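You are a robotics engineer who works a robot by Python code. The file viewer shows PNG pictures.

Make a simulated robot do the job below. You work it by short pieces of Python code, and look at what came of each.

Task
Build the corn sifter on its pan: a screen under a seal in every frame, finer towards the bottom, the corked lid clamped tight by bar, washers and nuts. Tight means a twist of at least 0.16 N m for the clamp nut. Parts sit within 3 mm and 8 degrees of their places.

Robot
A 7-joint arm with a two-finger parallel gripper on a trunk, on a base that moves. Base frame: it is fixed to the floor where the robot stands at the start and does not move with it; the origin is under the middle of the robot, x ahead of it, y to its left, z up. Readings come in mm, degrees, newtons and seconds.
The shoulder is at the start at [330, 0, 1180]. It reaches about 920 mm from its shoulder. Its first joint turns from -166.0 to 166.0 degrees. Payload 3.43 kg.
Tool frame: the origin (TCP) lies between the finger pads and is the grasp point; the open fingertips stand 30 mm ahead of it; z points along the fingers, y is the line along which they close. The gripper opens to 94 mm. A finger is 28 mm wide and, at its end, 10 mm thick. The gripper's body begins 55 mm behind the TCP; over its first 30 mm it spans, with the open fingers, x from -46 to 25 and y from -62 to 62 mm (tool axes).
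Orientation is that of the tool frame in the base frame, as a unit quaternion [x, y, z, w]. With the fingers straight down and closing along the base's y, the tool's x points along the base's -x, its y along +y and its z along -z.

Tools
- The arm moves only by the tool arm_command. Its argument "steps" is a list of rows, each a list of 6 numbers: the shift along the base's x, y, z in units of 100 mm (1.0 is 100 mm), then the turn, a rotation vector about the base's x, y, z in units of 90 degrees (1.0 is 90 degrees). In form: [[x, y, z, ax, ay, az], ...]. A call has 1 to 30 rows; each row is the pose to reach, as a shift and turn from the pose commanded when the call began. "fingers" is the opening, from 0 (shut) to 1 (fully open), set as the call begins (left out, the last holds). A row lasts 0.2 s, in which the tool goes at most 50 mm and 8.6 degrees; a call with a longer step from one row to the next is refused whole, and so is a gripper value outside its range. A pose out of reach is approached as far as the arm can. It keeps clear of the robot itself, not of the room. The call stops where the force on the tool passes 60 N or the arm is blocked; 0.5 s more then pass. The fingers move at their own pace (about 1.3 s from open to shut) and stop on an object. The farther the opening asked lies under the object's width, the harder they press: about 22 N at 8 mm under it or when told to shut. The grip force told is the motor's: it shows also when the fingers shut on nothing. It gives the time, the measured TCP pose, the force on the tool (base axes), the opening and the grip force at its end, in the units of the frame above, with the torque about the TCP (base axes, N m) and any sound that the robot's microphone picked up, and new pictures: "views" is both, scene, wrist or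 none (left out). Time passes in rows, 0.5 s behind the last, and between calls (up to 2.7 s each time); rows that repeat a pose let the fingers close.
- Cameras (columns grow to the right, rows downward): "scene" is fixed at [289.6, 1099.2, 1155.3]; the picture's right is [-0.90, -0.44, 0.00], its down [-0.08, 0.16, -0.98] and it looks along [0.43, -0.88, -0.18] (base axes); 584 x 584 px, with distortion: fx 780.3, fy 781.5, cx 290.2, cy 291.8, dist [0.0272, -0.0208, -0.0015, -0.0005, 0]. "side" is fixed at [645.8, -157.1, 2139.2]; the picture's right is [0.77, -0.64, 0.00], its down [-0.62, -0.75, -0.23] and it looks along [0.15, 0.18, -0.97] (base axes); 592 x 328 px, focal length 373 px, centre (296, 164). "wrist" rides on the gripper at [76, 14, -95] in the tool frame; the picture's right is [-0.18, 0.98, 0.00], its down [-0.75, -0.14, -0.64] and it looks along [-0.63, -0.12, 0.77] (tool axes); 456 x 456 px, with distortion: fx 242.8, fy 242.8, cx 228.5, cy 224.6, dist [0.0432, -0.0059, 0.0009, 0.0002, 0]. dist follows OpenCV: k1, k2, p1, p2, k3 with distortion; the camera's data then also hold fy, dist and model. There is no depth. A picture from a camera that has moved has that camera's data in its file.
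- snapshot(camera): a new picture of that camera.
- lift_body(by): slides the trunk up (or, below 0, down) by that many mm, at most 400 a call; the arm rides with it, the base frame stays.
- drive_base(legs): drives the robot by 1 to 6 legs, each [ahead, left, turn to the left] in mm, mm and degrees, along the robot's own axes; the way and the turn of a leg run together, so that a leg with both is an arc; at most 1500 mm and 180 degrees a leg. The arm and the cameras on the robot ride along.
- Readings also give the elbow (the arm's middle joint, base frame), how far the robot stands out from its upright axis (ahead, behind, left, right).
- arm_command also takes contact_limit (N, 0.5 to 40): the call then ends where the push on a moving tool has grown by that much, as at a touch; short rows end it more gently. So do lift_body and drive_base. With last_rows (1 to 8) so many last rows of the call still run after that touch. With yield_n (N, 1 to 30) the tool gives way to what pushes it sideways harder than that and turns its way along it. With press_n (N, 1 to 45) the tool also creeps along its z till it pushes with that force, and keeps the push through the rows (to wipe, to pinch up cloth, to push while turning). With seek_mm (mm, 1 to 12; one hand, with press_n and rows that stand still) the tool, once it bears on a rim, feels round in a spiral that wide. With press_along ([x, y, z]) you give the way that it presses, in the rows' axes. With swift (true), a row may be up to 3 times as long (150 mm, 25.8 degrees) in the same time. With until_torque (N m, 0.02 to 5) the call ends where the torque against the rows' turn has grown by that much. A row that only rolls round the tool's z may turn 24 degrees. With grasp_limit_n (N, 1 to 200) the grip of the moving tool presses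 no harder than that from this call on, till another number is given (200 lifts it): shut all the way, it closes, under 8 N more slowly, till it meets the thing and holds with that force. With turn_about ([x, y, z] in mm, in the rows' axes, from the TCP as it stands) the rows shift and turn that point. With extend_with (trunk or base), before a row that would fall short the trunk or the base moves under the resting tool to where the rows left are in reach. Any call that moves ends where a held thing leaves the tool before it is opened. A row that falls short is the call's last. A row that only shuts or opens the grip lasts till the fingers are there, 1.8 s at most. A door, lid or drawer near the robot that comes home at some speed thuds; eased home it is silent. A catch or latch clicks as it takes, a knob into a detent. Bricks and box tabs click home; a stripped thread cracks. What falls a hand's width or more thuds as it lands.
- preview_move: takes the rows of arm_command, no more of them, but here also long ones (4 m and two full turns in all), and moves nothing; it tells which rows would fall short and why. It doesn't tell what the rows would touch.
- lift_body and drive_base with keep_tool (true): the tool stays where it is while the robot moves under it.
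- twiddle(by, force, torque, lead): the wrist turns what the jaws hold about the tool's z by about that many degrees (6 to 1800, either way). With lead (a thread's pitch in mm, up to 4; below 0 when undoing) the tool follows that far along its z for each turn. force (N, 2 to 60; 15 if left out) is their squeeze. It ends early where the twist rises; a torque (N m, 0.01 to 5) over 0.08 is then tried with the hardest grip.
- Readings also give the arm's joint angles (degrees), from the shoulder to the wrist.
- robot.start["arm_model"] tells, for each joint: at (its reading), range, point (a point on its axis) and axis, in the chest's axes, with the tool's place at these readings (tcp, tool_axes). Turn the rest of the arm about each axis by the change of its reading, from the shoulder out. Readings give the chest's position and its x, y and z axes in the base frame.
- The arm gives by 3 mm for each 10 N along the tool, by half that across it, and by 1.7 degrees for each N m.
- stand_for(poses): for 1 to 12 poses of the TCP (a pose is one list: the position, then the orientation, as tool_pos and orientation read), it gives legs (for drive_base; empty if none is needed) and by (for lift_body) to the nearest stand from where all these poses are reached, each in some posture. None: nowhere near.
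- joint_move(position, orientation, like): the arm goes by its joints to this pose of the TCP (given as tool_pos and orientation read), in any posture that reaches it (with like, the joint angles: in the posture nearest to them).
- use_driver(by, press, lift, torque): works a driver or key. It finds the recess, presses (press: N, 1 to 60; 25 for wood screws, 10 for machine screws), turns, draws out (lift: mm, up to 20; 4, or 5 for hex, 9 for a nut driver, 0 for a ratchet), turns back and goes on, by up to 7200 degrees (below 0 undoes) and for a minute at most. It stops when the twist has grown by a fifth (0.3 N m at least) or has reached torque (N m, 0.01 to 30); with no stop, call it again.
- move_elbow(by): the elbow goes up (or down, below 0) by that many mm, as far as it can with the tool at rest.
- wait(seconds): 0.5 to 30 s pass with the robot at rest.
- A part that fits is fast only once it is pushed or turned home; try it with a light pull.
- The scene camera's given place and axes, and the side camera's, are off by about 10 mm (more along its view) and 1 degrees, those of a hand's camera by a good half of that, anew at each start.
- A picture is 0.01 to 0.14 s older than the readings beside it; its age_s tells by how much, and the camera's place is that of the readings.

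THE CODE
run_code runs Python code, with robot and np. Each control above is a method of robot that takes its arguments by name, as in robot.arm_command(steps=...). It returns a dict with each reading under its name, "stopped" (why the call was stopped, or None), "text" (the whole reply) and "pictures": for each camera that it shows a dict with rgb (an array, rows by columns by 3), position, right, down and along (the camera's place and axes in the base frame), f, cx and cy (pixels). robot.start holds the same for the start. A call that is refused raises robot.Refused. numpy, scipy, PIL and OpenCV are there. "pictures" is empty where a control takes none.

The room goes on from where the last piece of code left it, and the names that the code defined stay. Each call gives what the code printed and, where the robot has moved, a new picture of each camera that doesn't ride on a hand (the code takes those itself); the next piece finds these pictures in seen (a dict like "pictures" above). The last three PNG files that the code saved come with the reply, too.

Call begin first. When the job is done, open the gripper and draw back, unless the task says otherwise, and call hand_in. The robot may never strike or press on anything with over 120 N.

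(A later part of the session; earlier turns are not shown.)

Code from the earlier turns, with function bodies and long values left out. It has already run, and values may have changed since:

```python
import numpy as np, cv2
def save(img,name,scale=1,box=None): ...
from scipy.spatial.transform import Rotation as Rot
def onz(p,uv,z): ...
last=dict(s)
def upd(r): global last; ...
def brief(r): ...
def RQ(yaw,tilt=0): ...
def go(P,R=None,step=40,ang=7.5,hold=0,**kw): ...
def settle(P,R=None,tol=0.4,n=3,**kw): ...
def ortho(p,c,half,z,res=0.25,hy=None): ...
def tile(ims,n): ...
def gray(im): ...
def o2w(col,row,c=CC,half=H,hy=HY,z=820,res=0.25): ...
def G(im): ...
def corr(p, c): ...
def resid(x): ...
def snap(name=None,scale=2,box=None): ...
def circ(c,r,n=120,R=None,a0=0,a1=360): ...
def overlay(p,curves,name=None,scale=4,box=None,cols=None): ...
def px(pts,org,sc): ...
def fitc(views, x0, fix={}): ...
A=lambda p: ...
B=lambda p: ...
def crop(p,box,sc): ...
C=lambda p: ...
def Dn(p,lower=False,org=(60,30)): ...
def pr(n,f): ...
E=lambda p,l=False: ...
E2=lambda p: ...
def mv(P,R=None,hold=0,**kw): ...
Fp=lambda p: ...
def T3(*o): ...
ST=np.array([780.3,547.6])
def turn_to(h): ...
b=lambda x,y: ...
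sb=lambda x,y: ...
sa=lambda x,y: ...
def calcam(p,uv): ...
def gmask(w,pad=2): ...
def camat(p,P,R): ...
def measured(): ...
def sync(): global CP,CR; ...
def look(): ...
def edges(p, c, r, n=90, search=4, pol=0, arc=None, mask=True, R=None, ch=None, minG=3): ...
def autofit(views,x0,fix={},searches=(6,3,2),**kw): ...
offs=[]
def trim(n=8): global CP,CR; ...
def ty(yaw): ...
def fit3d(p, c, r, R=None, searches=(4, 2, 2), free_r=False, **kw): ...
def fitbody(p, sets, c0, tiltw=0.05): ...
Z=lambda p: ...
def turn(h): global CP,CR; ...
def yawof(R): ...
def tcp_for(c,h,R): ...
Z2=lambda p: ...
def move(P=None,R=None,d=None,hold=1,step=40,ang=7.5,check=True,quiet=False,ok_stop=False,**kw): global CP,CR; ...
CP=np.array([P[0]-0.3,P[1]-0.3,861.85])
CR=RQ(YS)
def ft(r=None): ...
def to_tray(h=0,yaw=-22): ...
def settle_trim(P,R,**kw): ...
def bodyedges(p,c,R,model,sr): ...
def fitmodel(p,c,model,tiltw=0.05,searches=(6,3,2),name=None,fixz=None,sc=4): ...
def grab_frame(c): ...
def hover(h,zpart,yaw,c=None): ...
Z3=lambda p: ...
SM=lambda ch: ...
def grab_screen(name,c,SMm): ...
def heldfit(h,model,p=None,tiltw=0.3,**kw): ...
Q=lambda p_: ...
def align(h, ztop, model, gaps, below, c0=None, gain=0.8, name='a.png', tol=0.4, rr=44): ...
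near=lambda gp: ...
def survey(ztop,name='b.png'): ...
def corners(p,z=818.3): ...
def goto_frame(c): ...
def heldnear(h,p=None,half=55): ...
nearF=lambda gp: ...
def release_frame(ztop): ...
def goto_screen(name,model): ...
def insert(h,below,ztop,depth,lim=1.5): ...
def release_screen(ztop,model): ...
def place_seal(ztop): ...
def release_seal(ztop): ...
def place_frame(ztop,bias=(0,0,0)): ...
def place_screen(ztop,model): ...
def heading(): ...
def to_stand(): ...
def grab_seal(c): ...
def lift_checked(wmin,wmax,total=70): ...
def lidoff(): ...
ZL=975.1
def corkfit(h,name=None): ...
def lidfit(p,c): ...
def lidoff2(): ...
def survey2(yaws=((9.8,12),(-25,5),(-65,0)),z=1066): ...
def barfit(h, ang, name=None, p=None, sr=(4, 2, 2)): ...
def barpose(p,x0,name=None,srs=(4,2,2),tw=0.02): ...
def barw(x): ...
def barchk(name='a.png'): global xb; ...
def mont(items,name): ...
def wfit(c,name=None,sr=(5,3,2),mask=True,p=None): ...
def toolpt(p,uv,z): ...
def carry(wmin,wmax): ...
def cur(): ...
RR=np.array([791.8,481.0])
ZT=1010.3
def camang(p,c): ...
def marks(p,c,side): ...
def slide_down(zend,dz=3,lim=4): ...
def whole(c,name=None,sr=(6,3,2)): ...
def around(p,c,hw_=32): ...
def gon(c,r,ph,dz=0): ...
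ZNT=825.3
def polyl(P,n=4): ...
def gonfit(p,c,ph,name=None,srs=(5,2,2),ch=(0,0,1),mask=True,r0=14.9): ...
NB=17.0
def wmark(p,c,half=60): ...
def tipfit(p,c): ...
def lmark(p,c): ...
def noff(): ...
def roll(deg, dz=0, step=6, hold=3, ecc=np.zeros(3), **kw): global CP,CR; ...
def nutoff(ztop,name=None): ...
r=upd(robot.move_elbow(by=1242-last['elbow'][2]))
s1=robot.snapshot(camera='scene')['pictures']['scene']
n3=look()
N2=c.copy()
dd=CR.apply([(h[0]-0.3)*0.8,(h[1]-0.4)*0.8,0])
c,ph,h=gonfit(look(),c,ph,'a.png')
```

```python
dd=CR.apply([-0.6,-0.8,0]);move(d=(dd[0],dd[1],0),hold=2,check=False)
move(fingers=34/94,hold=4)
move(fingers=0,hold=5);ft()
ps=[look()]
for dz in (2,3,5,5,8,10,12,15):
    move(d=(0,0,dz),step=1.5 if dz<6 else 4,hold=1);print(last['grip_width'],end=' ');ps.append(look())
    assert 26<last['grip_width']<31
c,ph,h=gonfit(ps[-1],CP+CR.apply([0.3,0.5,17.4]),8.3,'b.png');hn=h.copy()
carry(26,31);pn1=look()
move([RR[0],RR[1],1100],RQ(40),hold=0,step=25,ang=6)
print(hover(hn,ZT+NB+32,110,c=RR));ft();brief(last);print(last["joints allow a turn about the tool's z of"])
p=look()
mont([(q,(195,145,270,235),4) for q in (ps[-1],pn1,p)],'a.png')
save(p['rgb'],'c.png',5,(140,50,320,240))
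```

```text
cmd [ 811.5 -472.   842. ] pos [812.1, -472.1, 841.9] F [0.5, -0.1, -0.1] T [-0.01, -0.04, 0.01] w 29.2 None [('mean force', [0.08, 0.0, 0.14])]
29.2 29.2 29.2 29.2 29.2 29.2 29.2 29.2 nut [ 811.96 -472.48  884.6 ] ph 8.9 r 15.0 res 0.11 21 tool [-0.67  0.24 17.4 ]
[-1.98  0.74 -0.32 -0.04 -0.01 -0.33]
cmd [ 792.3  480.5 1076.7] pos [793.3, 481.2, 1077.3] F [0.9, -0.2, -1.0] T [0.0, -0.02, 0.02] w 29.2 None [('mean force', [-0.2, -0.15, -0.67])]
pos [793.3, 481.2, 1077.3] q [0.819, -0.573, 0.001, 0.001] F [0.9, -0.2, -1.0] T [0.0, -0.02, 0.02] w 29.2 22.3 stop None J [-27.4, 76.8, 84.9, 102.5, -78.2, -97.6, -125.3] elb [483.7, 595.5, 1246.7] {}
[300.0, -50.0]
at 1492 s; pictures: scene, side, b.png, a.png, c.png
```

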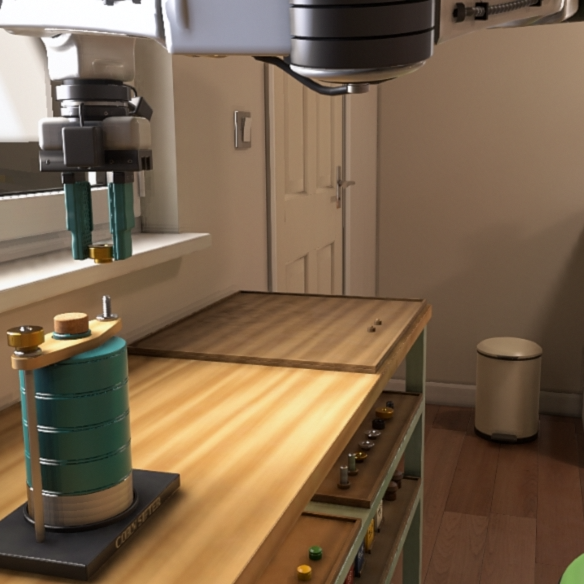

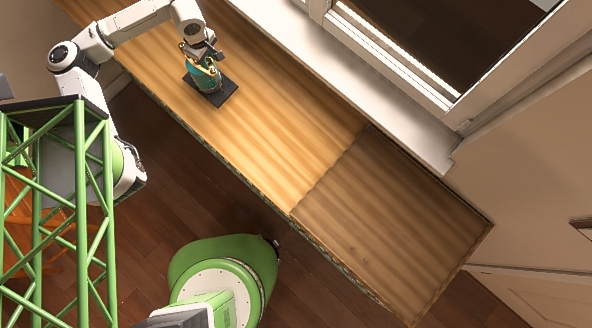

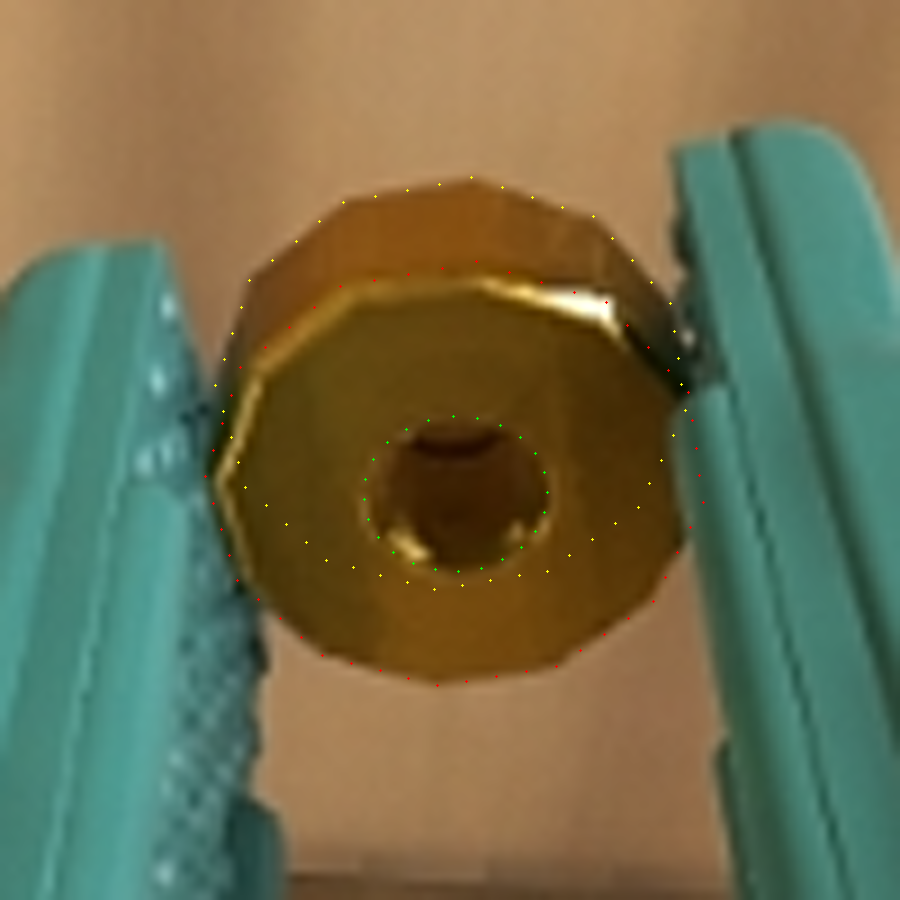

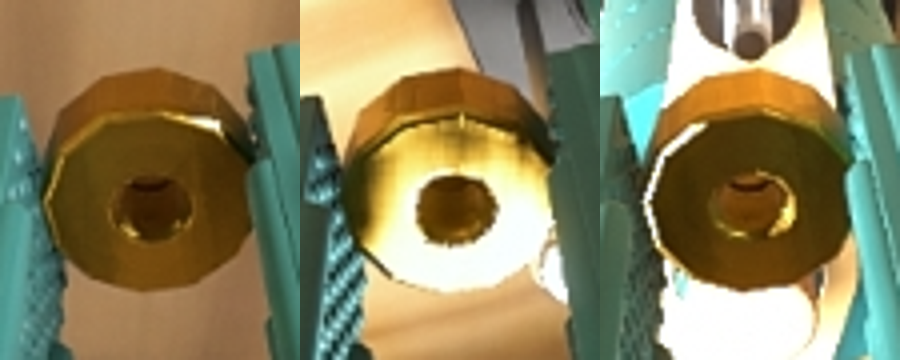

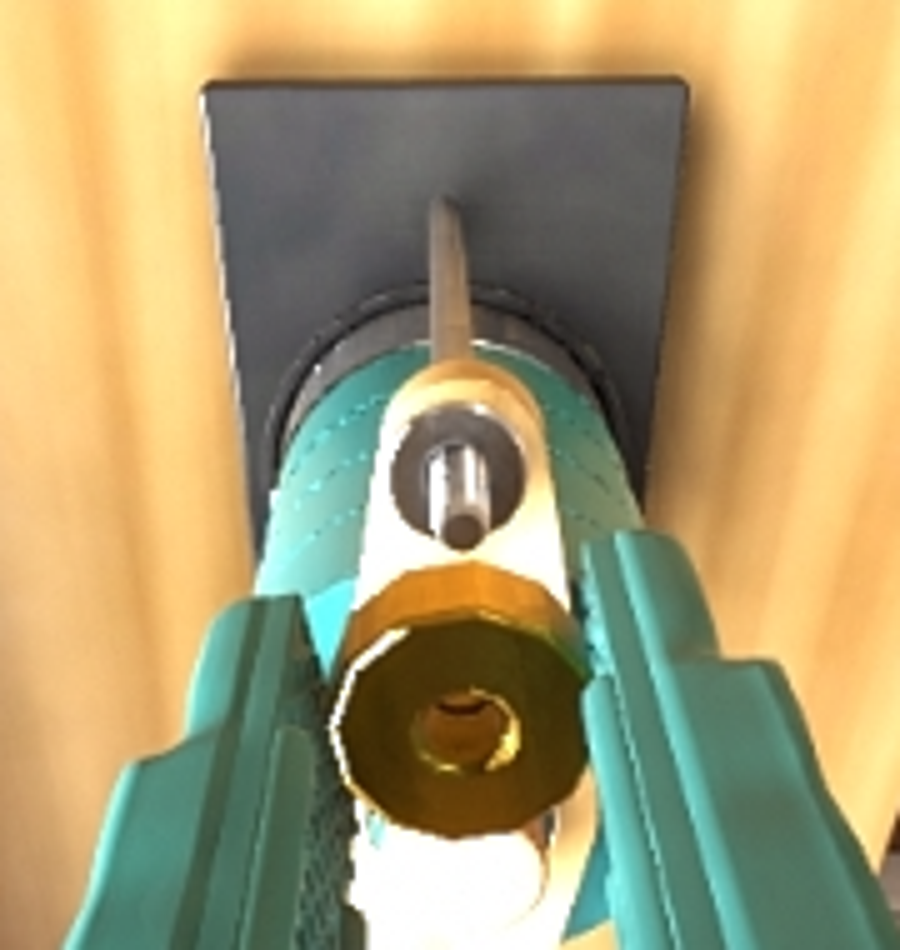

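```python
R=RQ(-68);P=np.array([RR[0],RR[1],ZT+NB+34])-R.apply(hn)
move([P[0],P[1],P[2]+6],R,hold=0,ang=7);move(P,hold=3);ft()
p=look();t=tipfit(p,RR);print(t);rod0=t[0][:2].copy();l0=lmark(p,ST);print(l0,rod0-l0[0])
overlay(p,[circ([*l0[0],ZL-0.3],48),circ(t[0][:3],3,16)],'a.png',4,(110,0,350,240))
d=rod0-(CP+CR.apply(hn))[:2];print(d)
assert np.linalg.norm(d)<3.5 and t[1]<0.3
for gp in (28,16,8,4,2.5):
    move([CP[0]+0.7*d[0],CP[1]+0.7*d[1],ZT+gp+NB+hn[2]],hold=2,step=6,contact_limit=3)
    p=look();l1=lmark(p,l0[0]);w=(CP+CR.apply(hn))[:2]
    d=rod0+l1[0]-l0[0]-w;print(gp,d.round(2),round(l1[1],2),l1[2])
    if gp>25: print('  tip',(tipfit(p,w+d)[0][:2]-w).round(2))
    assert np.linalg.norm(d)<3
s=robot.snapshot(camera='scene')['pictures']['scene'];save(s['rgb'],'c.png',12,(70,265,140,335))
```

```text
cmd [ 791.3  481.5 1078.7] pos [792.4, 480.4, 1078.9] F [-0.5, 0.1, -0.3] T [0.01, -0.02, -0.05] w 29.2 None [('mean force', [-0.48, 0.07, -0.39])]
(array([ 791.69148096,  481.57916236, 1010.3       ,    3.        ]), np.float64(0.12035009249874459), 30)
(array([779.46848313, 548.11681112]), np.float64(0.07111567586654369), 36) [ 12.22299784 -66.53764876]
[-0.10851904  0.57916236]
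28 [-0.17 -0.63] 0.08 38
  tip [-1.52  0.99]
16 [-0.83 -0.13] 0.05 36
8 [-0.11 -0.41] 0.05 36
4 [-0.04  0.59] 0.06 36
2.5 [-0.01  0.27] 0.09 36
at 1503 s; pictures: scene, side, a.png, c.png
```

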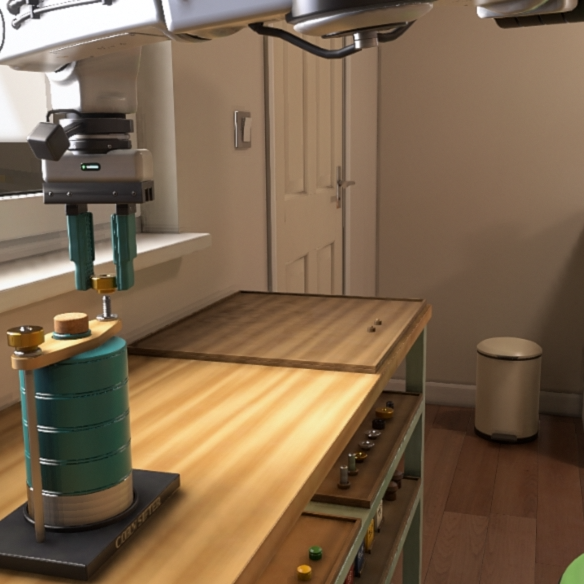

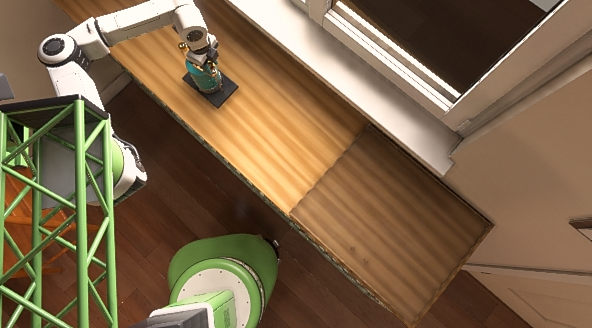

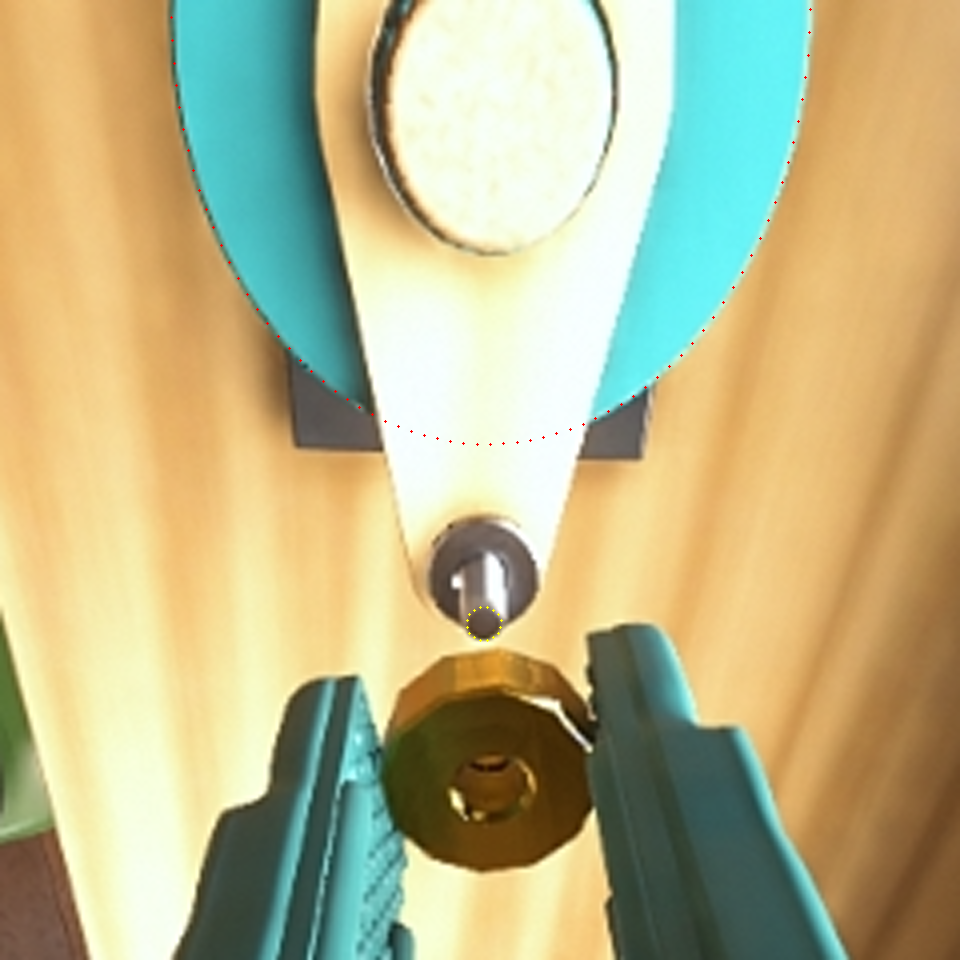

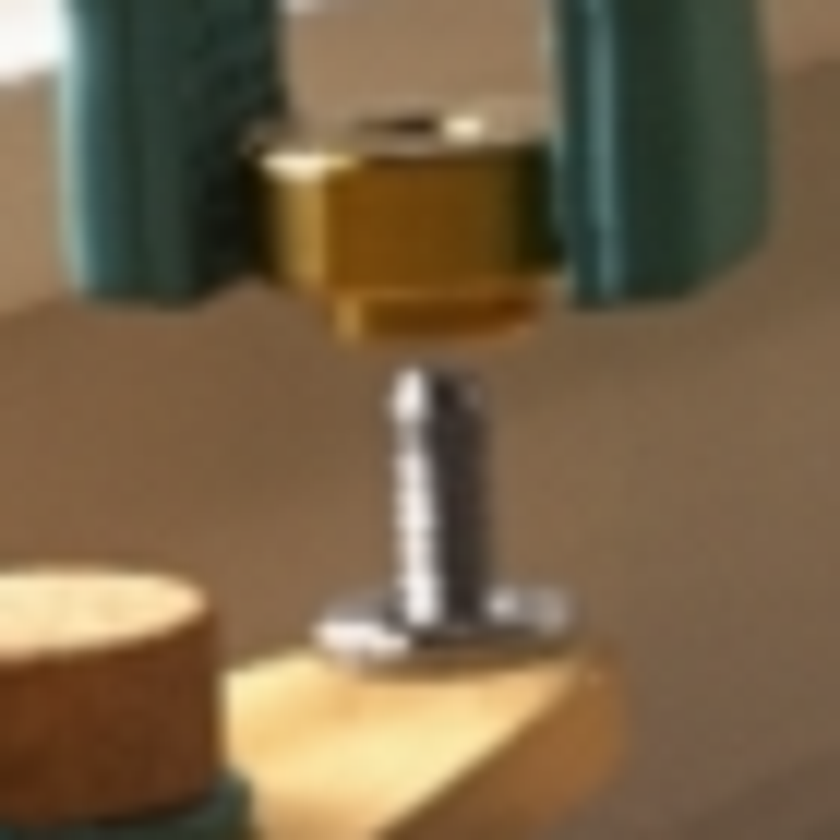

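```python
for k in range(26):
    F=np.array(last.get('mean force',last['force']))
    if CP[2]>1040: lat=np.clip(d*0.5,-0.5,0.5)*(np.linalg.norm(d)>0.35)
    else: lat=np.clip(F[:2]*0.2,-0.4,0.4)*(np.linalg.norm(F[:2])>0.9)
    r=move(d=(lat[0],lat[1],-1.0),hold=3,step=0.5,contact_limit=4.5,ok_stop=True,check=False)
    print(CP.round(1),r.get('mean force'),r['stopped'] and 'STOP',end='');d=noff()
    if r['stopped'] or r['mean force'][2]>1.8: break
print('collar bottom',CP[2]-hn[2]-NB)
s=robot.snapshot(camera='scene')['pictures']['scene'];save(s['rgb'],'c.png',12,(70,275,140,345))
p=look();save(p['rgb'],'a.png',9,(185,135,280,235))
```

```text
[ 790.4  481.5 1046.2] [0.16, -0.05, -0.56] None   off [ 0.2  -0.55]
[ 790.5  481.2 1045.2] [0.25, -0.06, -0.7] None   off [-0.23 -0.25]
[ 790.5  481.2 1044.2] [-0.36, -0.01, -0.32] None   off [-0.36  0.27]
[ 790.4  481.4 1043.2] [0.29, 0.25, -0.8] None   off [ 0.48 -0.05]
[ 790.6  481.4 1042.2] [0.41, -0.21, -0.3] None   off [1.11 0.  ]
[ 791.1  481.4 1041.2] [0.49, -1.51, -0.23] None   off [0.11 0.12]
[ 791.1  481.4 1040.2] [-0.93, -2.43, 0.21] None   off [-0.29  0.31]
[ 791.   481.5 1039.2] [-0.09, -3.24, 0.05] None   off [-0.12  0.54]
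[ 790.9  481.1 1038.2] [0.53, -3.16, 0.46] None   off [0.04 0.41]
[ 791.   480.7 1037.2] [-0.35, -1.41, -0.19] None   off [0.11 0.23]
[ 791.   480.4 1036.2] [0.55, -0.58, -0.25] None   off [0.26 0.33]
[ 791.   480.4 1035.2] [0.37, -0.54, -0.86] None   off [ 0.18 -0.11]
[ 791.   480.4 1034.2] [1.8, -0.39, 0.01] None   off [0.41 0.58]
[ 791.3  480.4 1033.2] [-0.7, -0.46, -0.5] None   off [-0.56  0.37]
[ 791.3  480.4 1032.2] [-0.56, -0.87, -0.24] None   off [-0.53  0.37]
[ 791.2  480.2 1031.2] [0.11, -0.21, -0.56] None   off [0.14 0.8 ]
[ 791.2  480.2 1030.2] [-0.19, 0.03, -0.61] None   off [-0.    0.77]
[ 791.2  480.2 1029.2] [-1.04, 0.5, -1.58] None   off [0.01 0.67]
[ 791.   480.3 1028.2] [-0.72, -0.64, 0.61] None   off [-0.16  1.24]
[ 791.2  480.5 1029.7] None STOP   off [0.05 0.38]
collar bottom 995.2807405932095
at 1530 s; pictures: scene, side, c.png, a.png
```

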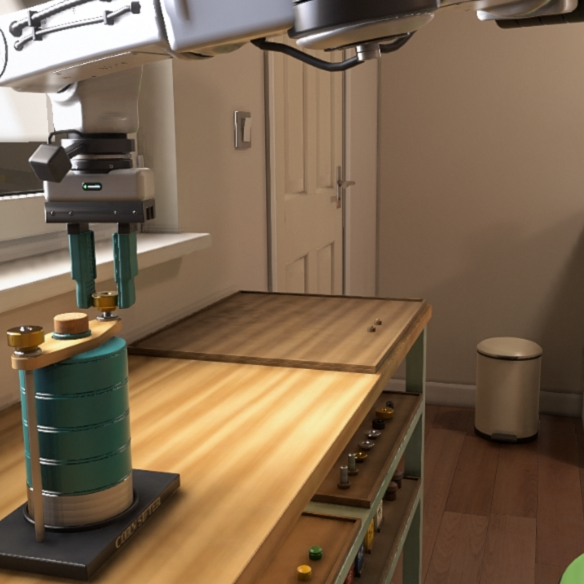

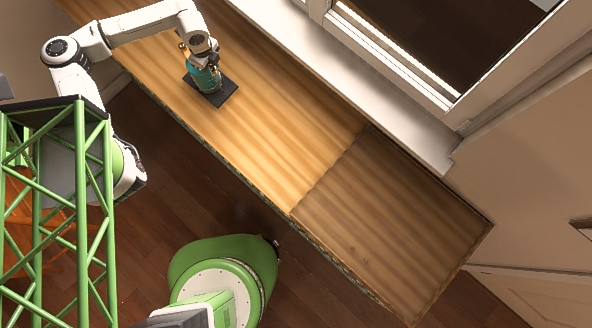

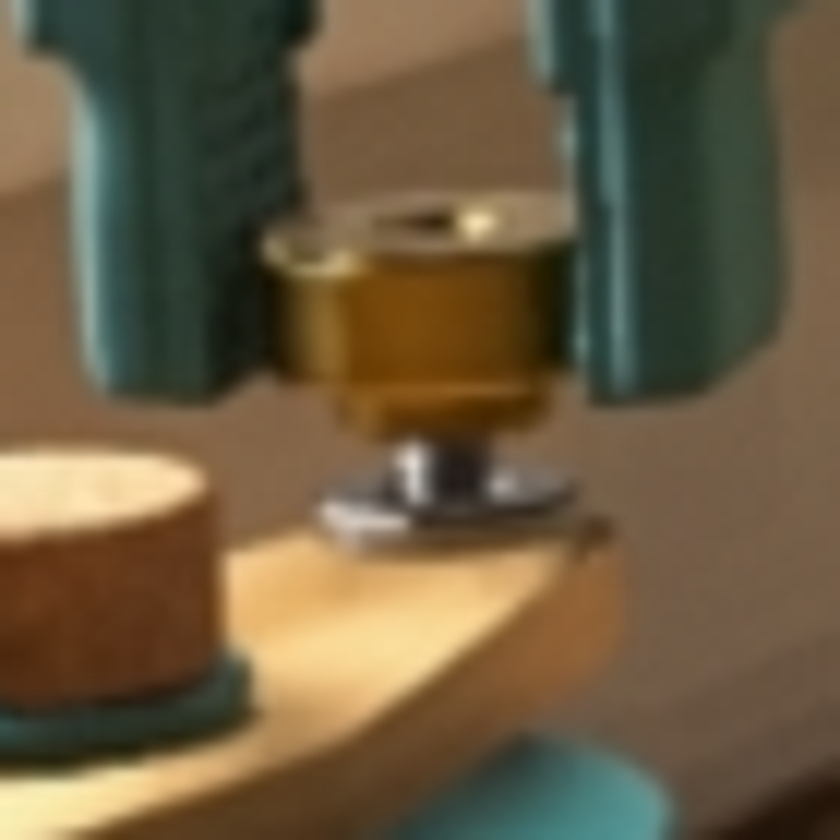

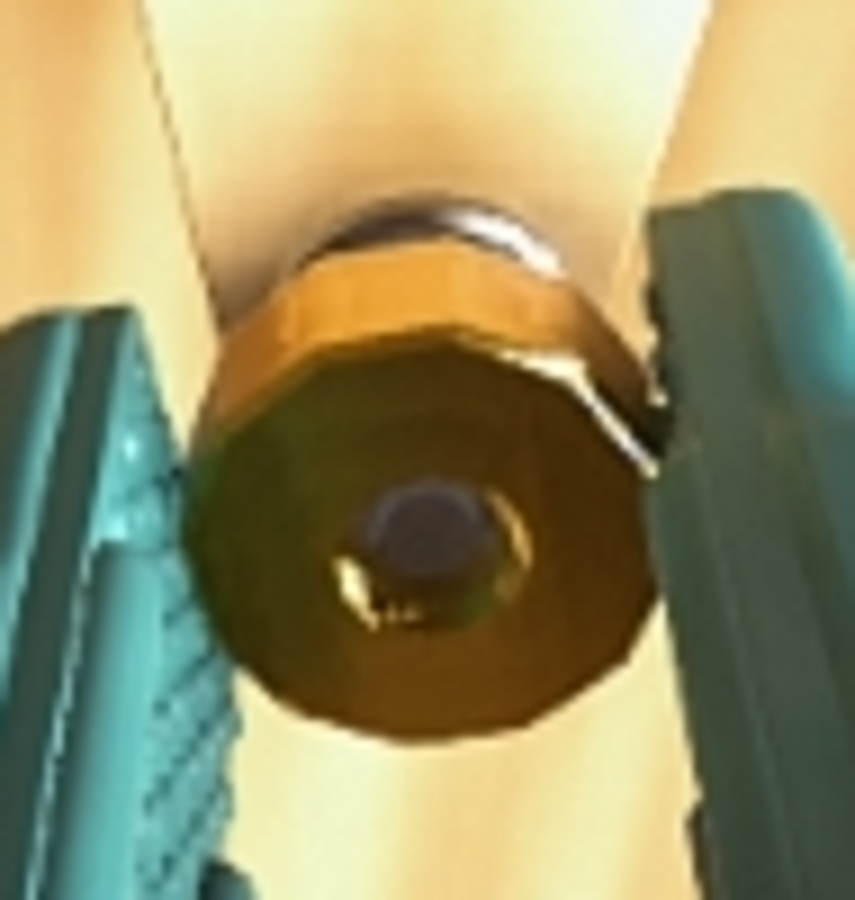

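```python
move([CP[0],CP[1],1027.8],hold=3,check=False);ft();print(last["joints allow a turn about the tool's z of"])
r=roll(60,dz=-1.25/6,ecc=np.array([-0.6,0,0]),until_torque=0.15);ft()
move(d=(0,0,0.6),hold=1,check=False);move(fingers=42/94,hold=4);ft()
roll(-60,step=12,hold=3)
d=nutoff(1011.3)
move(d=(0.7*d[0],0.7*d[1],0),hold=2,check=False);d=nutoff(1011.3,'b.png')
assert np.linalg.norm(d)<1.5
r=upd(robot.twiddle(by=720,force=15,lead=1.25));print(r['text'])
r=upd(robot.move_elbow(by=1235-last['elbow'][2]));sync();offs.clear();print(CP,yawof(CR))
s1=robot.snapshot(camera='scene')['pictures']['scene'];save(s1['rgb'],'c.png',12,(70,275,140,345))
d=nutoff(1008.8,'a.png')
```

```text
cmd [ 791.2  480.5 1027.8] pos [793.0, 480.6, 1029.2] F [-1.1, -0.9, 3.0] T [0.03, 0.05, 0.01] w 29.2 None [('mean force', [-0.61, -0.58, 3.77])]
[120.0, -230.0]
cmd [ 791.8  480.4 1027.6] pos [792.9, 480.6, 1029.0] F [-1.8, 1.7, 5.7] T [0.0, -0.04, 0.01] w 29.2 None [('mean force', [-2.0, 2.11, 6.73])]
cmd [ 791.8  480.4 1028.2] pos [791.2, 481.6, 1028.5] F [0.0, -1.4, 0.9] T [0.04, -0.05, -0.02] w 42.2 None [('mean force', [-0.25, 0.29, -0.08])]
rod - axis [-1.82  0.99] 0.6 25
rod - axis [-0.62  0.13] 0.63 28
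time: 1586.9
tool_pos: [791.8, 480.8, 1026.6]
orientation: [0.564, 0.825, -0.006, 0.002]
force: [1.4, 0.0, 0.3]
mean force: [-0.5, 0.21, -0.57]
ft_torque: [-0.02, 0.02, -0.02]
grip_width: 44.4
grip_force: 0.0
joint angles: [-27.1, 59.1, 75.3, 101.8, -61.7, -108.8, 61.2]
elbow: [479.1, 557.6, 1144.6]
trunk travel left (down, up): [-522.0, 88.0]
robot x, y, heading: [253.7, -41.0, 58.4]
stands out: [844.0, 450.0, 334.0, 337.0]
chest position: [420.8, 234.6, 1325.5]
chest axes: [[0.5219, 0.853, -0.0002], [-0.853, 0.5219, 0.0], [0.0001, 0.0002, 1.0]]
fingers rolled: 720.0
strokes: 6
[ 791.91301411  479.68545068 1026.11220266] -68.6795022751732
rod - axis [ 0.17 -0.25] 0.17 27
at 1588 s; pictures: scene, side, b.png, c.png, a.png
```

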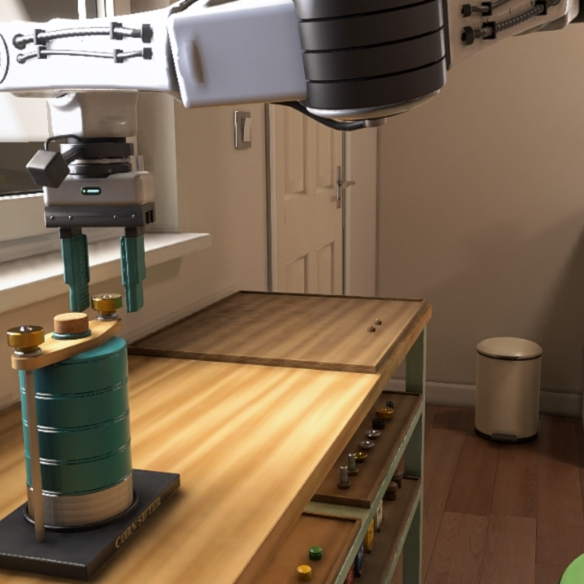

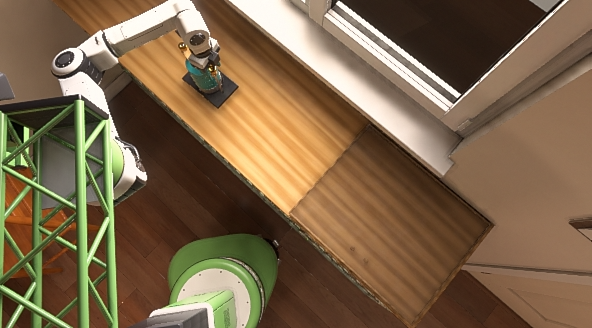

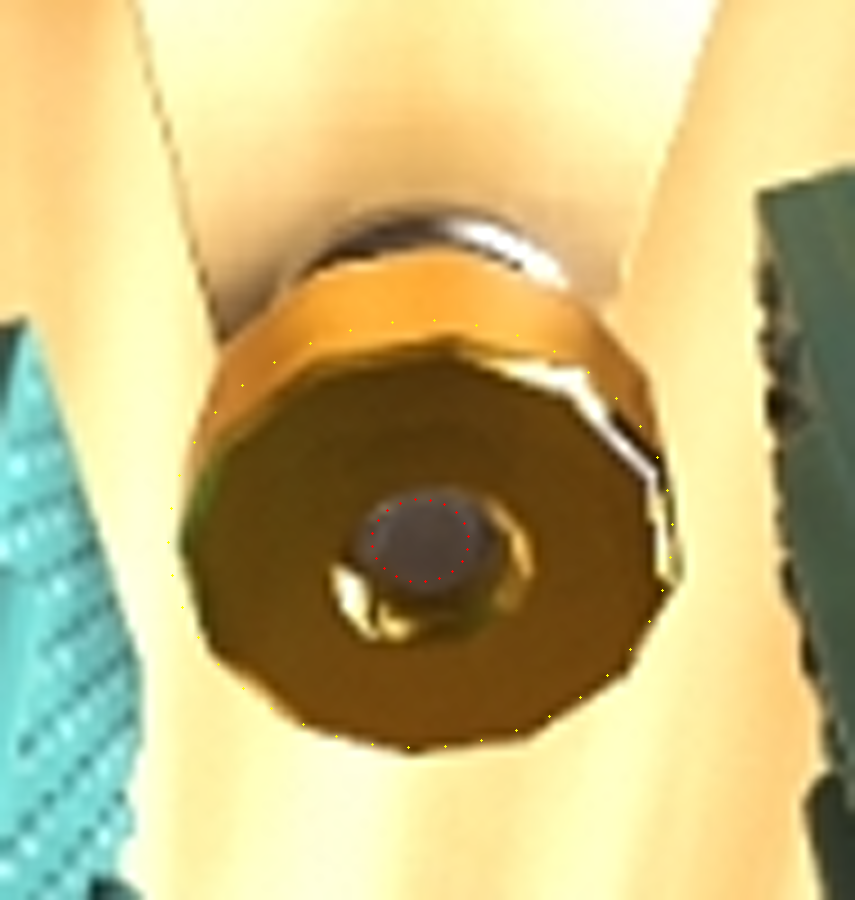

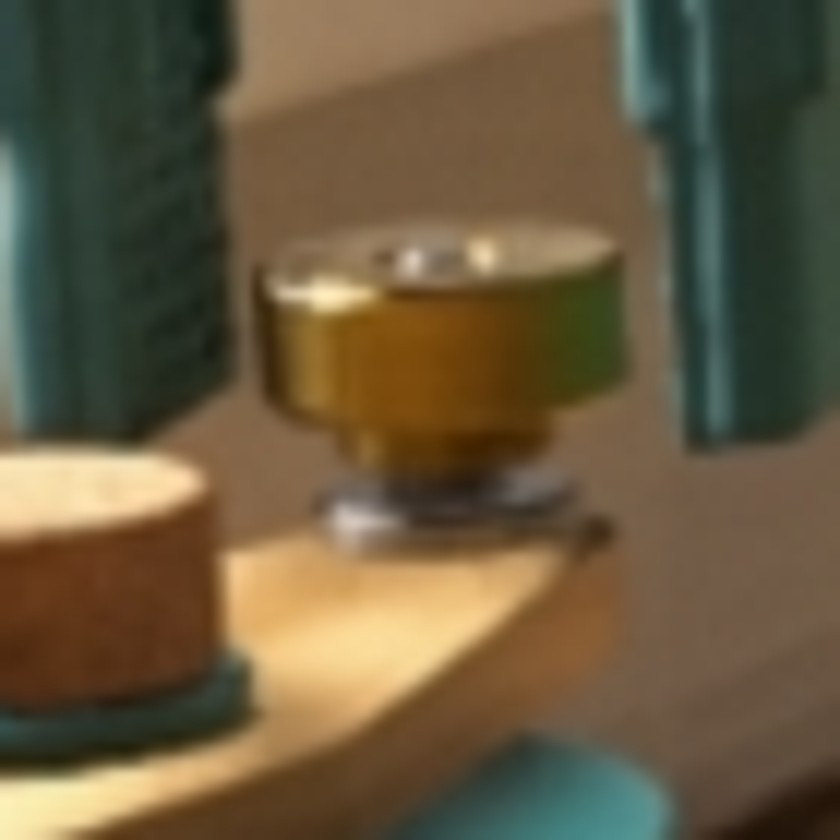

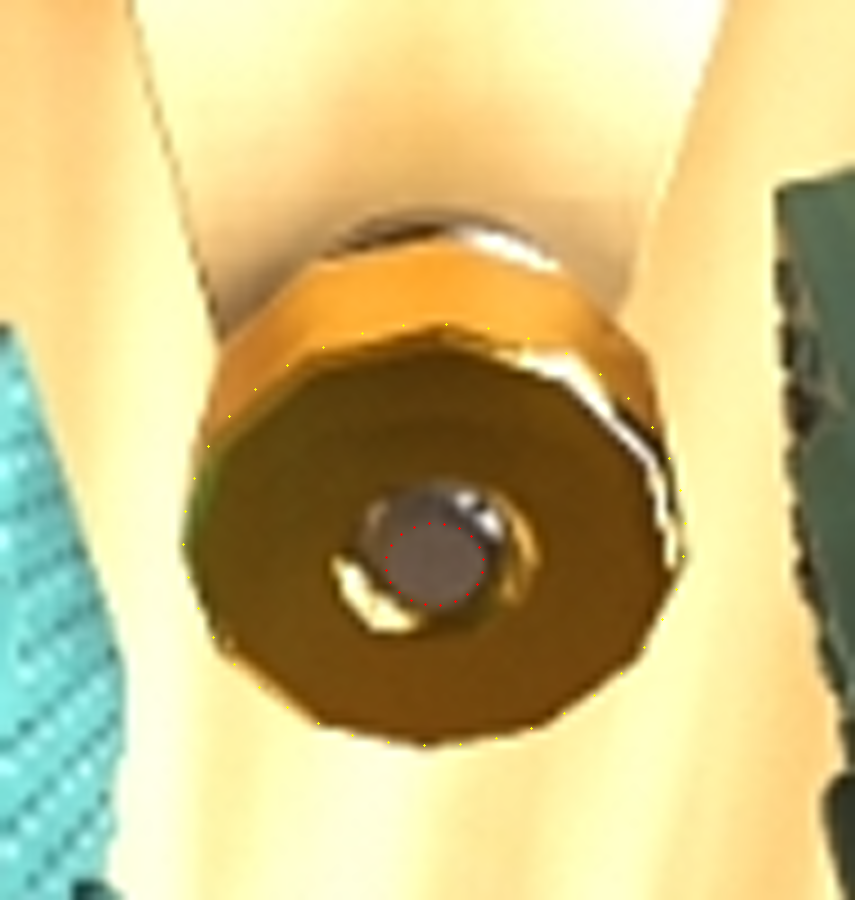

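```python
r=upd(robot.twiddle(by=540,force=15,lead=1.25));print(r['text'])
r=upd(robot.move_elbow(by=1232-last['elbow'][2]));sync();offs.clear();print(CP,yawof(CR))
s1=robot.snapshot(camera='scene')['pictures']['scene'];save(s1['rgb'],'c.png',12,(70,275,140,345))
d=nutoff(1007,'a.png')
```

```text
time: 1626.0
tool_pos: [790.8, 480.8, 1024.3]
orientation: [0.568, 0.823, -0.012, 0.001]
force: [0.4, -0.4, -0.7]
mean force: [-0.17, -0.27, -0.54]
ft_torque: [0.0, -0.04, 0.0]
grip_width: 44.4
grip_force: 0.1
joint angles: [-27.0, 58.5, 75.0, 101.1, -61.8, -109.0, 62.4]
elbow: [481.2, 554.0, 1142.8]
trunk travel left (down, up): [-522.0, 88.0]
robot x, y, heading: [253.7, -41.0, 58.4]
stands out: [847.0, 450.0, 334.0, 337.0]
chest position: [422.1, 234.2, 1326.2]
chest axes: [[0.5219, 0.853, -0.0002], [-0.853, 0.5219, 0.0], [0.0001, 0.0002, 1.0]]
fingers rolled: 540.0
strokes: 5
[ 791.80015552  480.78160919 1024.27240983] -69.20035886113752
rod - axis [-0.98 -0.59] 0.18 17
at 1627 s; pictures: scene, side, c.png, a.png
```

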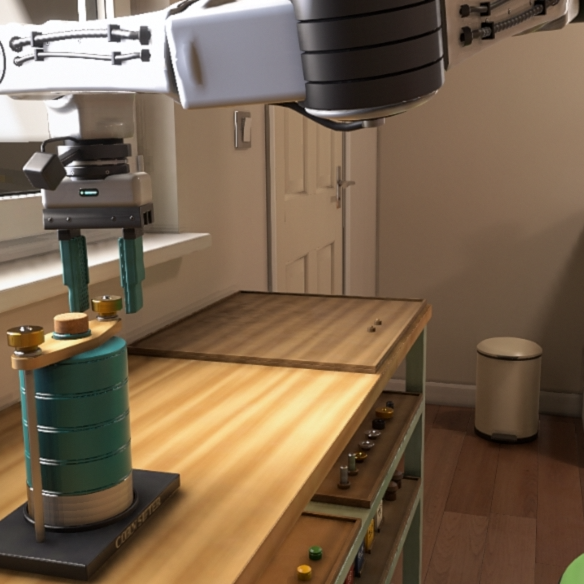

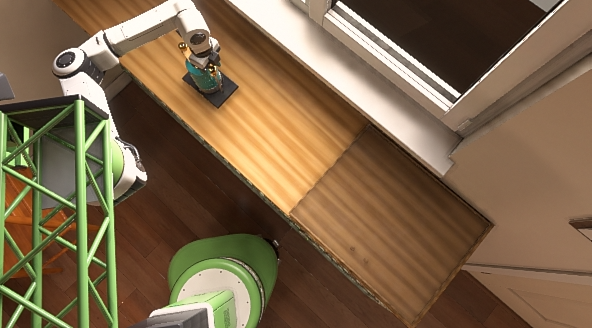

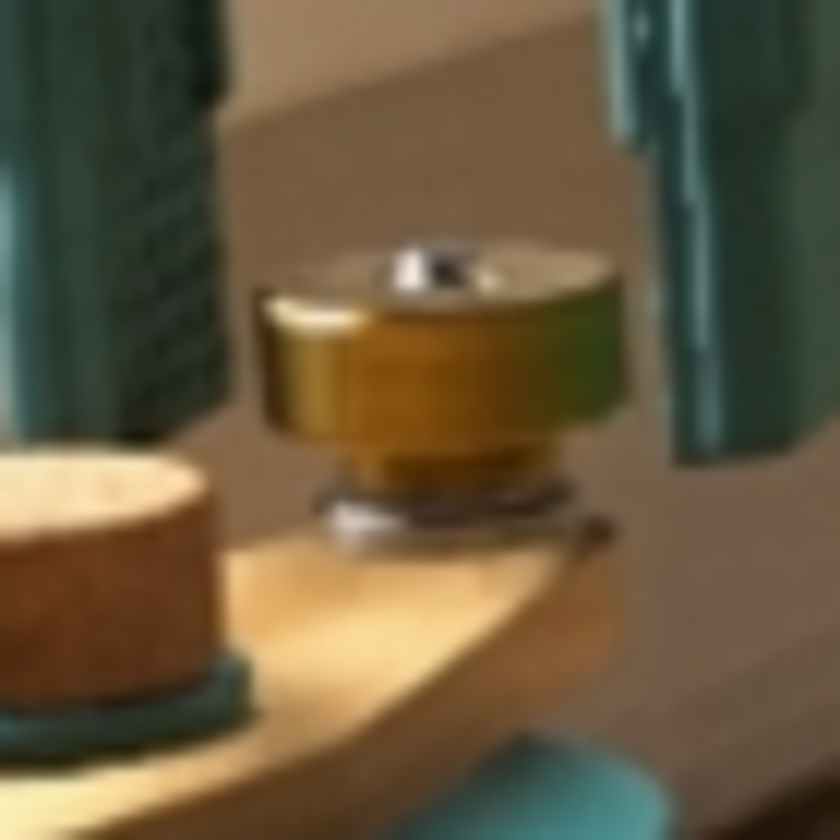

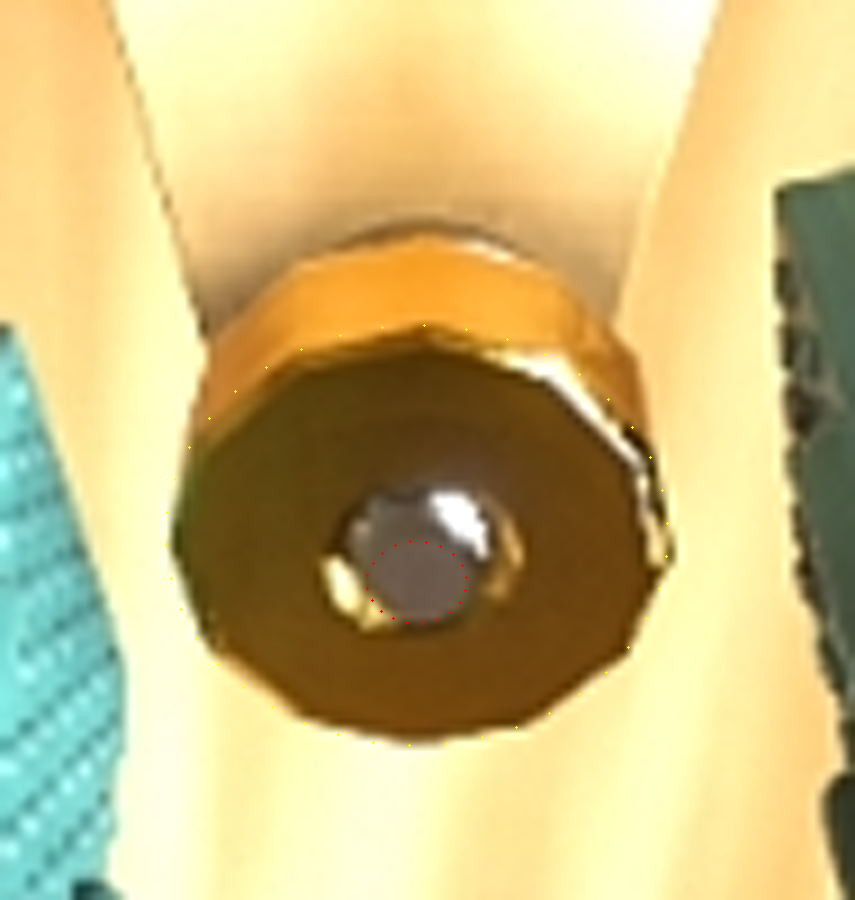

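```python
def tz(n=4):
    T=[last['ft_torque'][2]]
    for i in range(n-1): upd(robot.wait(seconds=0.5));T.append(last['ft_torque'][2])
    return round(float(np.mean(T)),3)
def level_center(ztcp,ztop):
    y=yawof(CR)
    move([CP[0],CP[1],ztcp],RQ(y),hold=2,check=False)
    for k in range(3):
        d=nutoff(ztop)
        if np.linalg.norm(d)<0.5 or np.linalg.norm(d)>3: break
        move(d=(0.7*d[0],0.7*d[1],0),hold=2,check=False)
level_center(1024.0,1007)
roll(-150,step=12,hold=2);print(yawof(CR),last["joints allow a turn about the tool's z of"])
move(fingers=0,hold=6);ft();print('T0',tz())
tot=0
for k in range(7):
    r=roll(30,dz=-1.25/12,step=4,until_torque=0.1);tot+=30;print(tot,round(yawof(CR),1),'Tz',tz(3),r.get('mean force'),r['grip_width'],r['stopped'])
    if r['stopped'] or abs(last['ft_torque'][2])>0.12: break
```

```text
rod - axis [-0.58 -0.54] 0.16 22
rod - axis [-0.12 -0.41] 0.33 20
80.79964113886248 [270.0, -80.0]
cmd [ 791.4  480.4 1024. ] pos [791.8, 479.6, 1023.3] F [-3.6, 0.2, 0.3] T [-0.01, 0.07, -0.01] w 28.9 None [('mean force', [-1.92, -0.09, 0.05])]
T0 -0.007
30 50.8 Tz -0.007 [-0.39, -0.5, 1.22] 28.3 None
60 20.8 Tz 0.017 [-0.89, -0.54, 0.91] 28.2 None
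90 -9.2 Tz 0.027 [-3.58, 0.61, 1.04] 28.2 None
120 -26.6 Tz -0.137 None 28.2 stopped in row 6: the torque grew by the amount asked; the commanded pose is now the measured one
at 1648 s; pictures: scene, side
```

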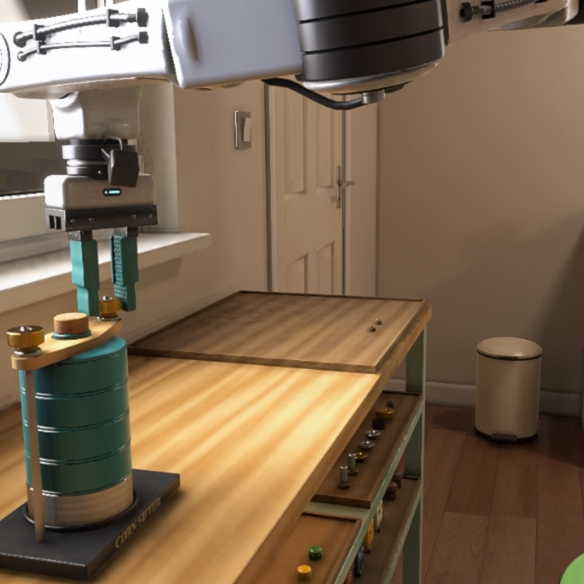

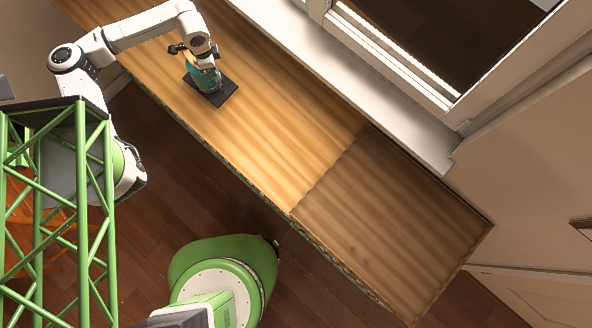

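```python
ft();print(last['text'])
s1=robot.snapshot(camera='scene')['pictures']['scene'];save(s1['rgb'],'c.png',7,(0,280,140,390))
for k in range(3):
    r=roll(0.7,step=0.35,hold=3);print(round(yawof(CR),1),round(yawof(Rot.from_quat(r['orientation'])),1),'Tz',tz(4),last.get('mean force'),r['grip_width'],r.get('heard'))
    if last['ft_torque'][2]>0.1: break
p=look();save(p['rgb'],'a.png',9,(185,135,280,235))
```

```text
cmd [ 790.8  480.8 1023. ] pos [791.4, 481.5, 1022.3] F [-0.6, -0.4, 1.3] T [-0.01, 0.0, -0.14] w 28.2 None [('mean force', [-1.1, -0.16, 1.06])]
time: 1648.1
tool_pos: [791.4, 481.5, 1022.3]
orientation: [0.229, 0.973, 0.001, 0.0]
force: [-0.6, -0.4, 1.3]
mean force: [-1.1, -0.16, 1.06]
ft_torque: [-0.01, 0.0, -0.14]
grip_width: 28.2
grip_force: 22.2
joint angles: [-28.0, 76.9, 92.9, 101.2, -76.5, -89.8, 11.4]
elbow: [481.0, 594.3, 1239.1]
trunk travel left (down, up): [-520.0, 90.0]
robot x, y, heading: [253.7, -41.0, 58.4]
stands out: [838.0, 450.0, 334.0, 337.0]
chest position: [421.2, 233.7, 1325.7]
chest axes: [[0.5219, 0.853, -0.0002], [-0.853, 0.5219, 0.0], [0.0001, 0.0002, 1.0]]
-27.3 -26.8 Tz 0.118 [-0.46, -1.51, 0.08] 28.2 None
at 1651 s; pictures: scene, side, c.png, a.png
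```

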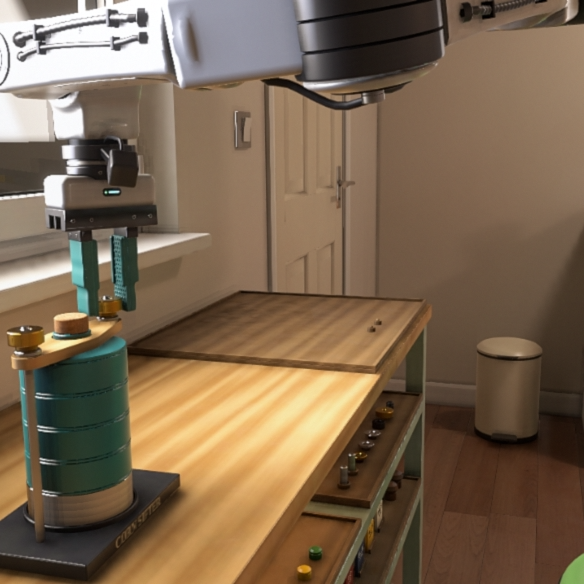

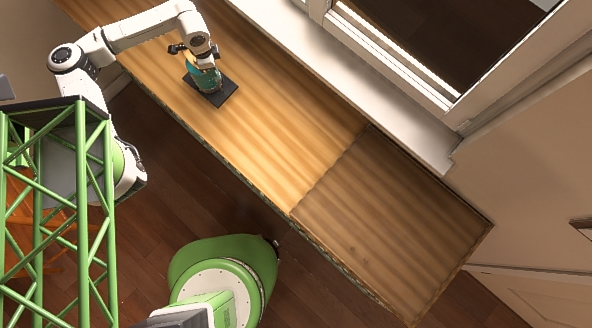

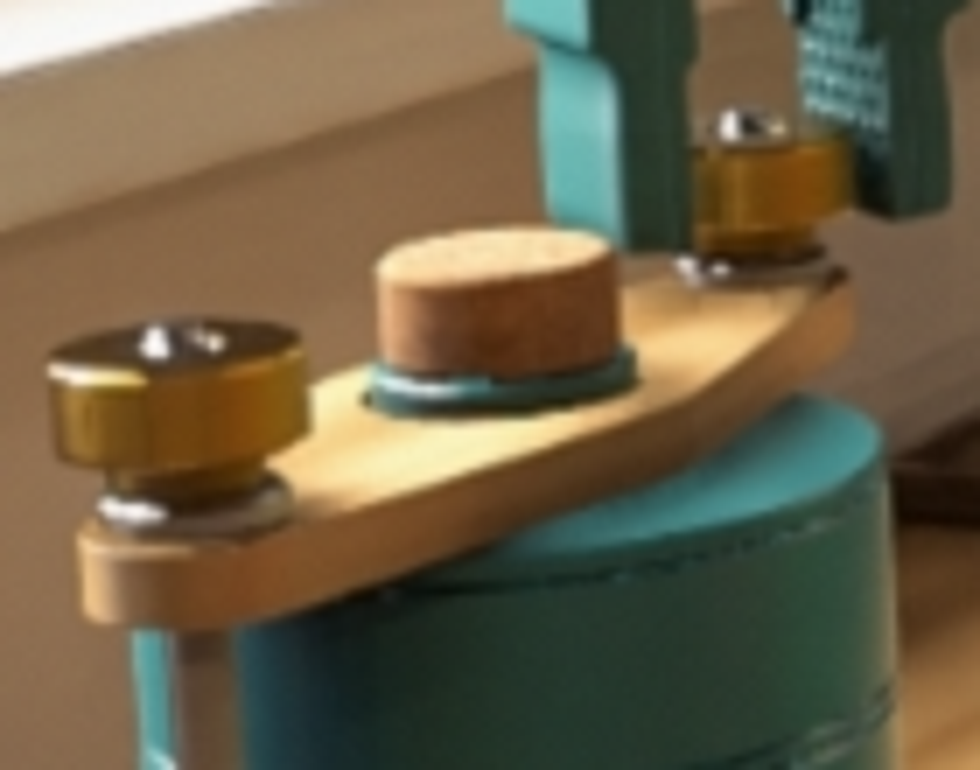

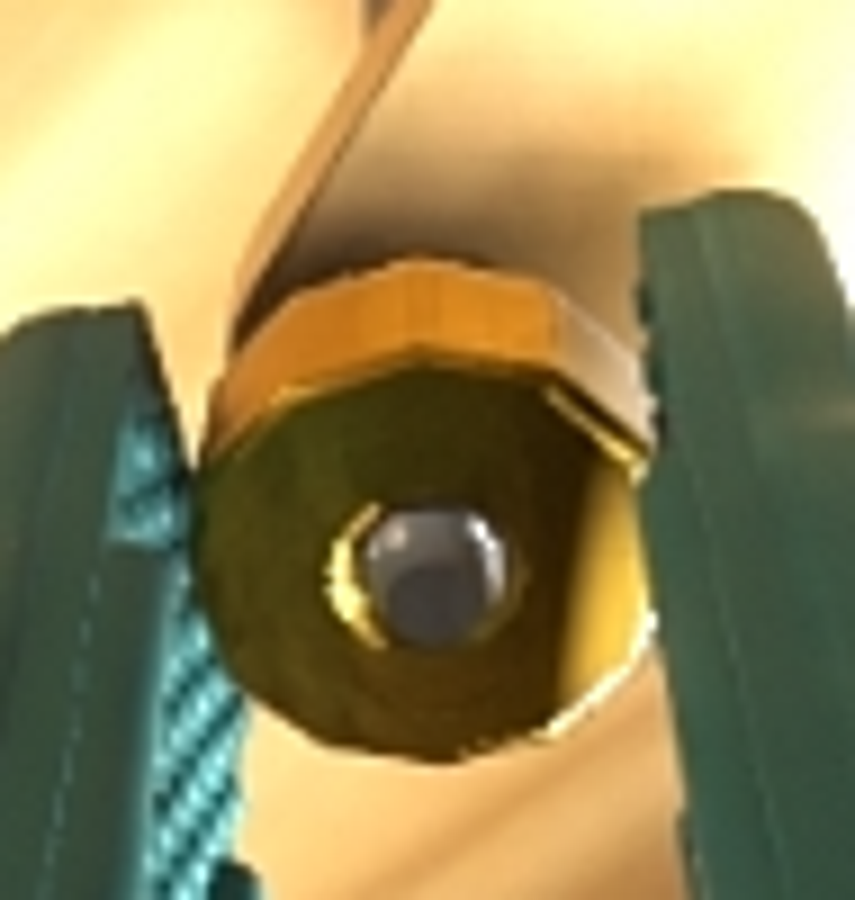

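```python
roll(-0.3,step=0.3,hold=1)
move(fingers=42/94,hold=4);ft();YR=yawof(CR);PR=CP.copy()
move(d=(0,0,35),step=10,hold=0,contact_limit=4)
move([768.9,614.2,1058],RQ(73.5),hold=1,step=25)
move(d=(0,0,-12),hold=2,step=6)
p=look();t=autofit([p],[768.6,614.6,ZT,3],{2:ZT},searches=(5,3,2),n=30,mask=False);print(t)
c,ph,h=gonfit(p,[768.6,614.6,1006.7],13.5+75,'b.png',ch=(0,0,1));print('flat yaw',(ph+15-90)%30)
```

```text
cmd [ 790.8  480.8 1023. ] pos [791.5, 481.7, 1021.9] F [-1.0, -0.6, -0.6] T [-0.02, 0.0, 0.01] w 41.9 None [('mean force', [-0.05, -0.25, -0.07])]
(array([ 767.5223146 ,  614.04692426, 1010.3       ,    2.98105965]), np.float64(0.23545738966468002), 28)
nut [ 767.71  614.76 1006.7 ] ph 89.6 r 15.04 res 0.26 26 tool [-0.2  1.3 39.3]
flat yaw 14.632195924913574
at 1659 s; pictures: scene, side, b.png
```

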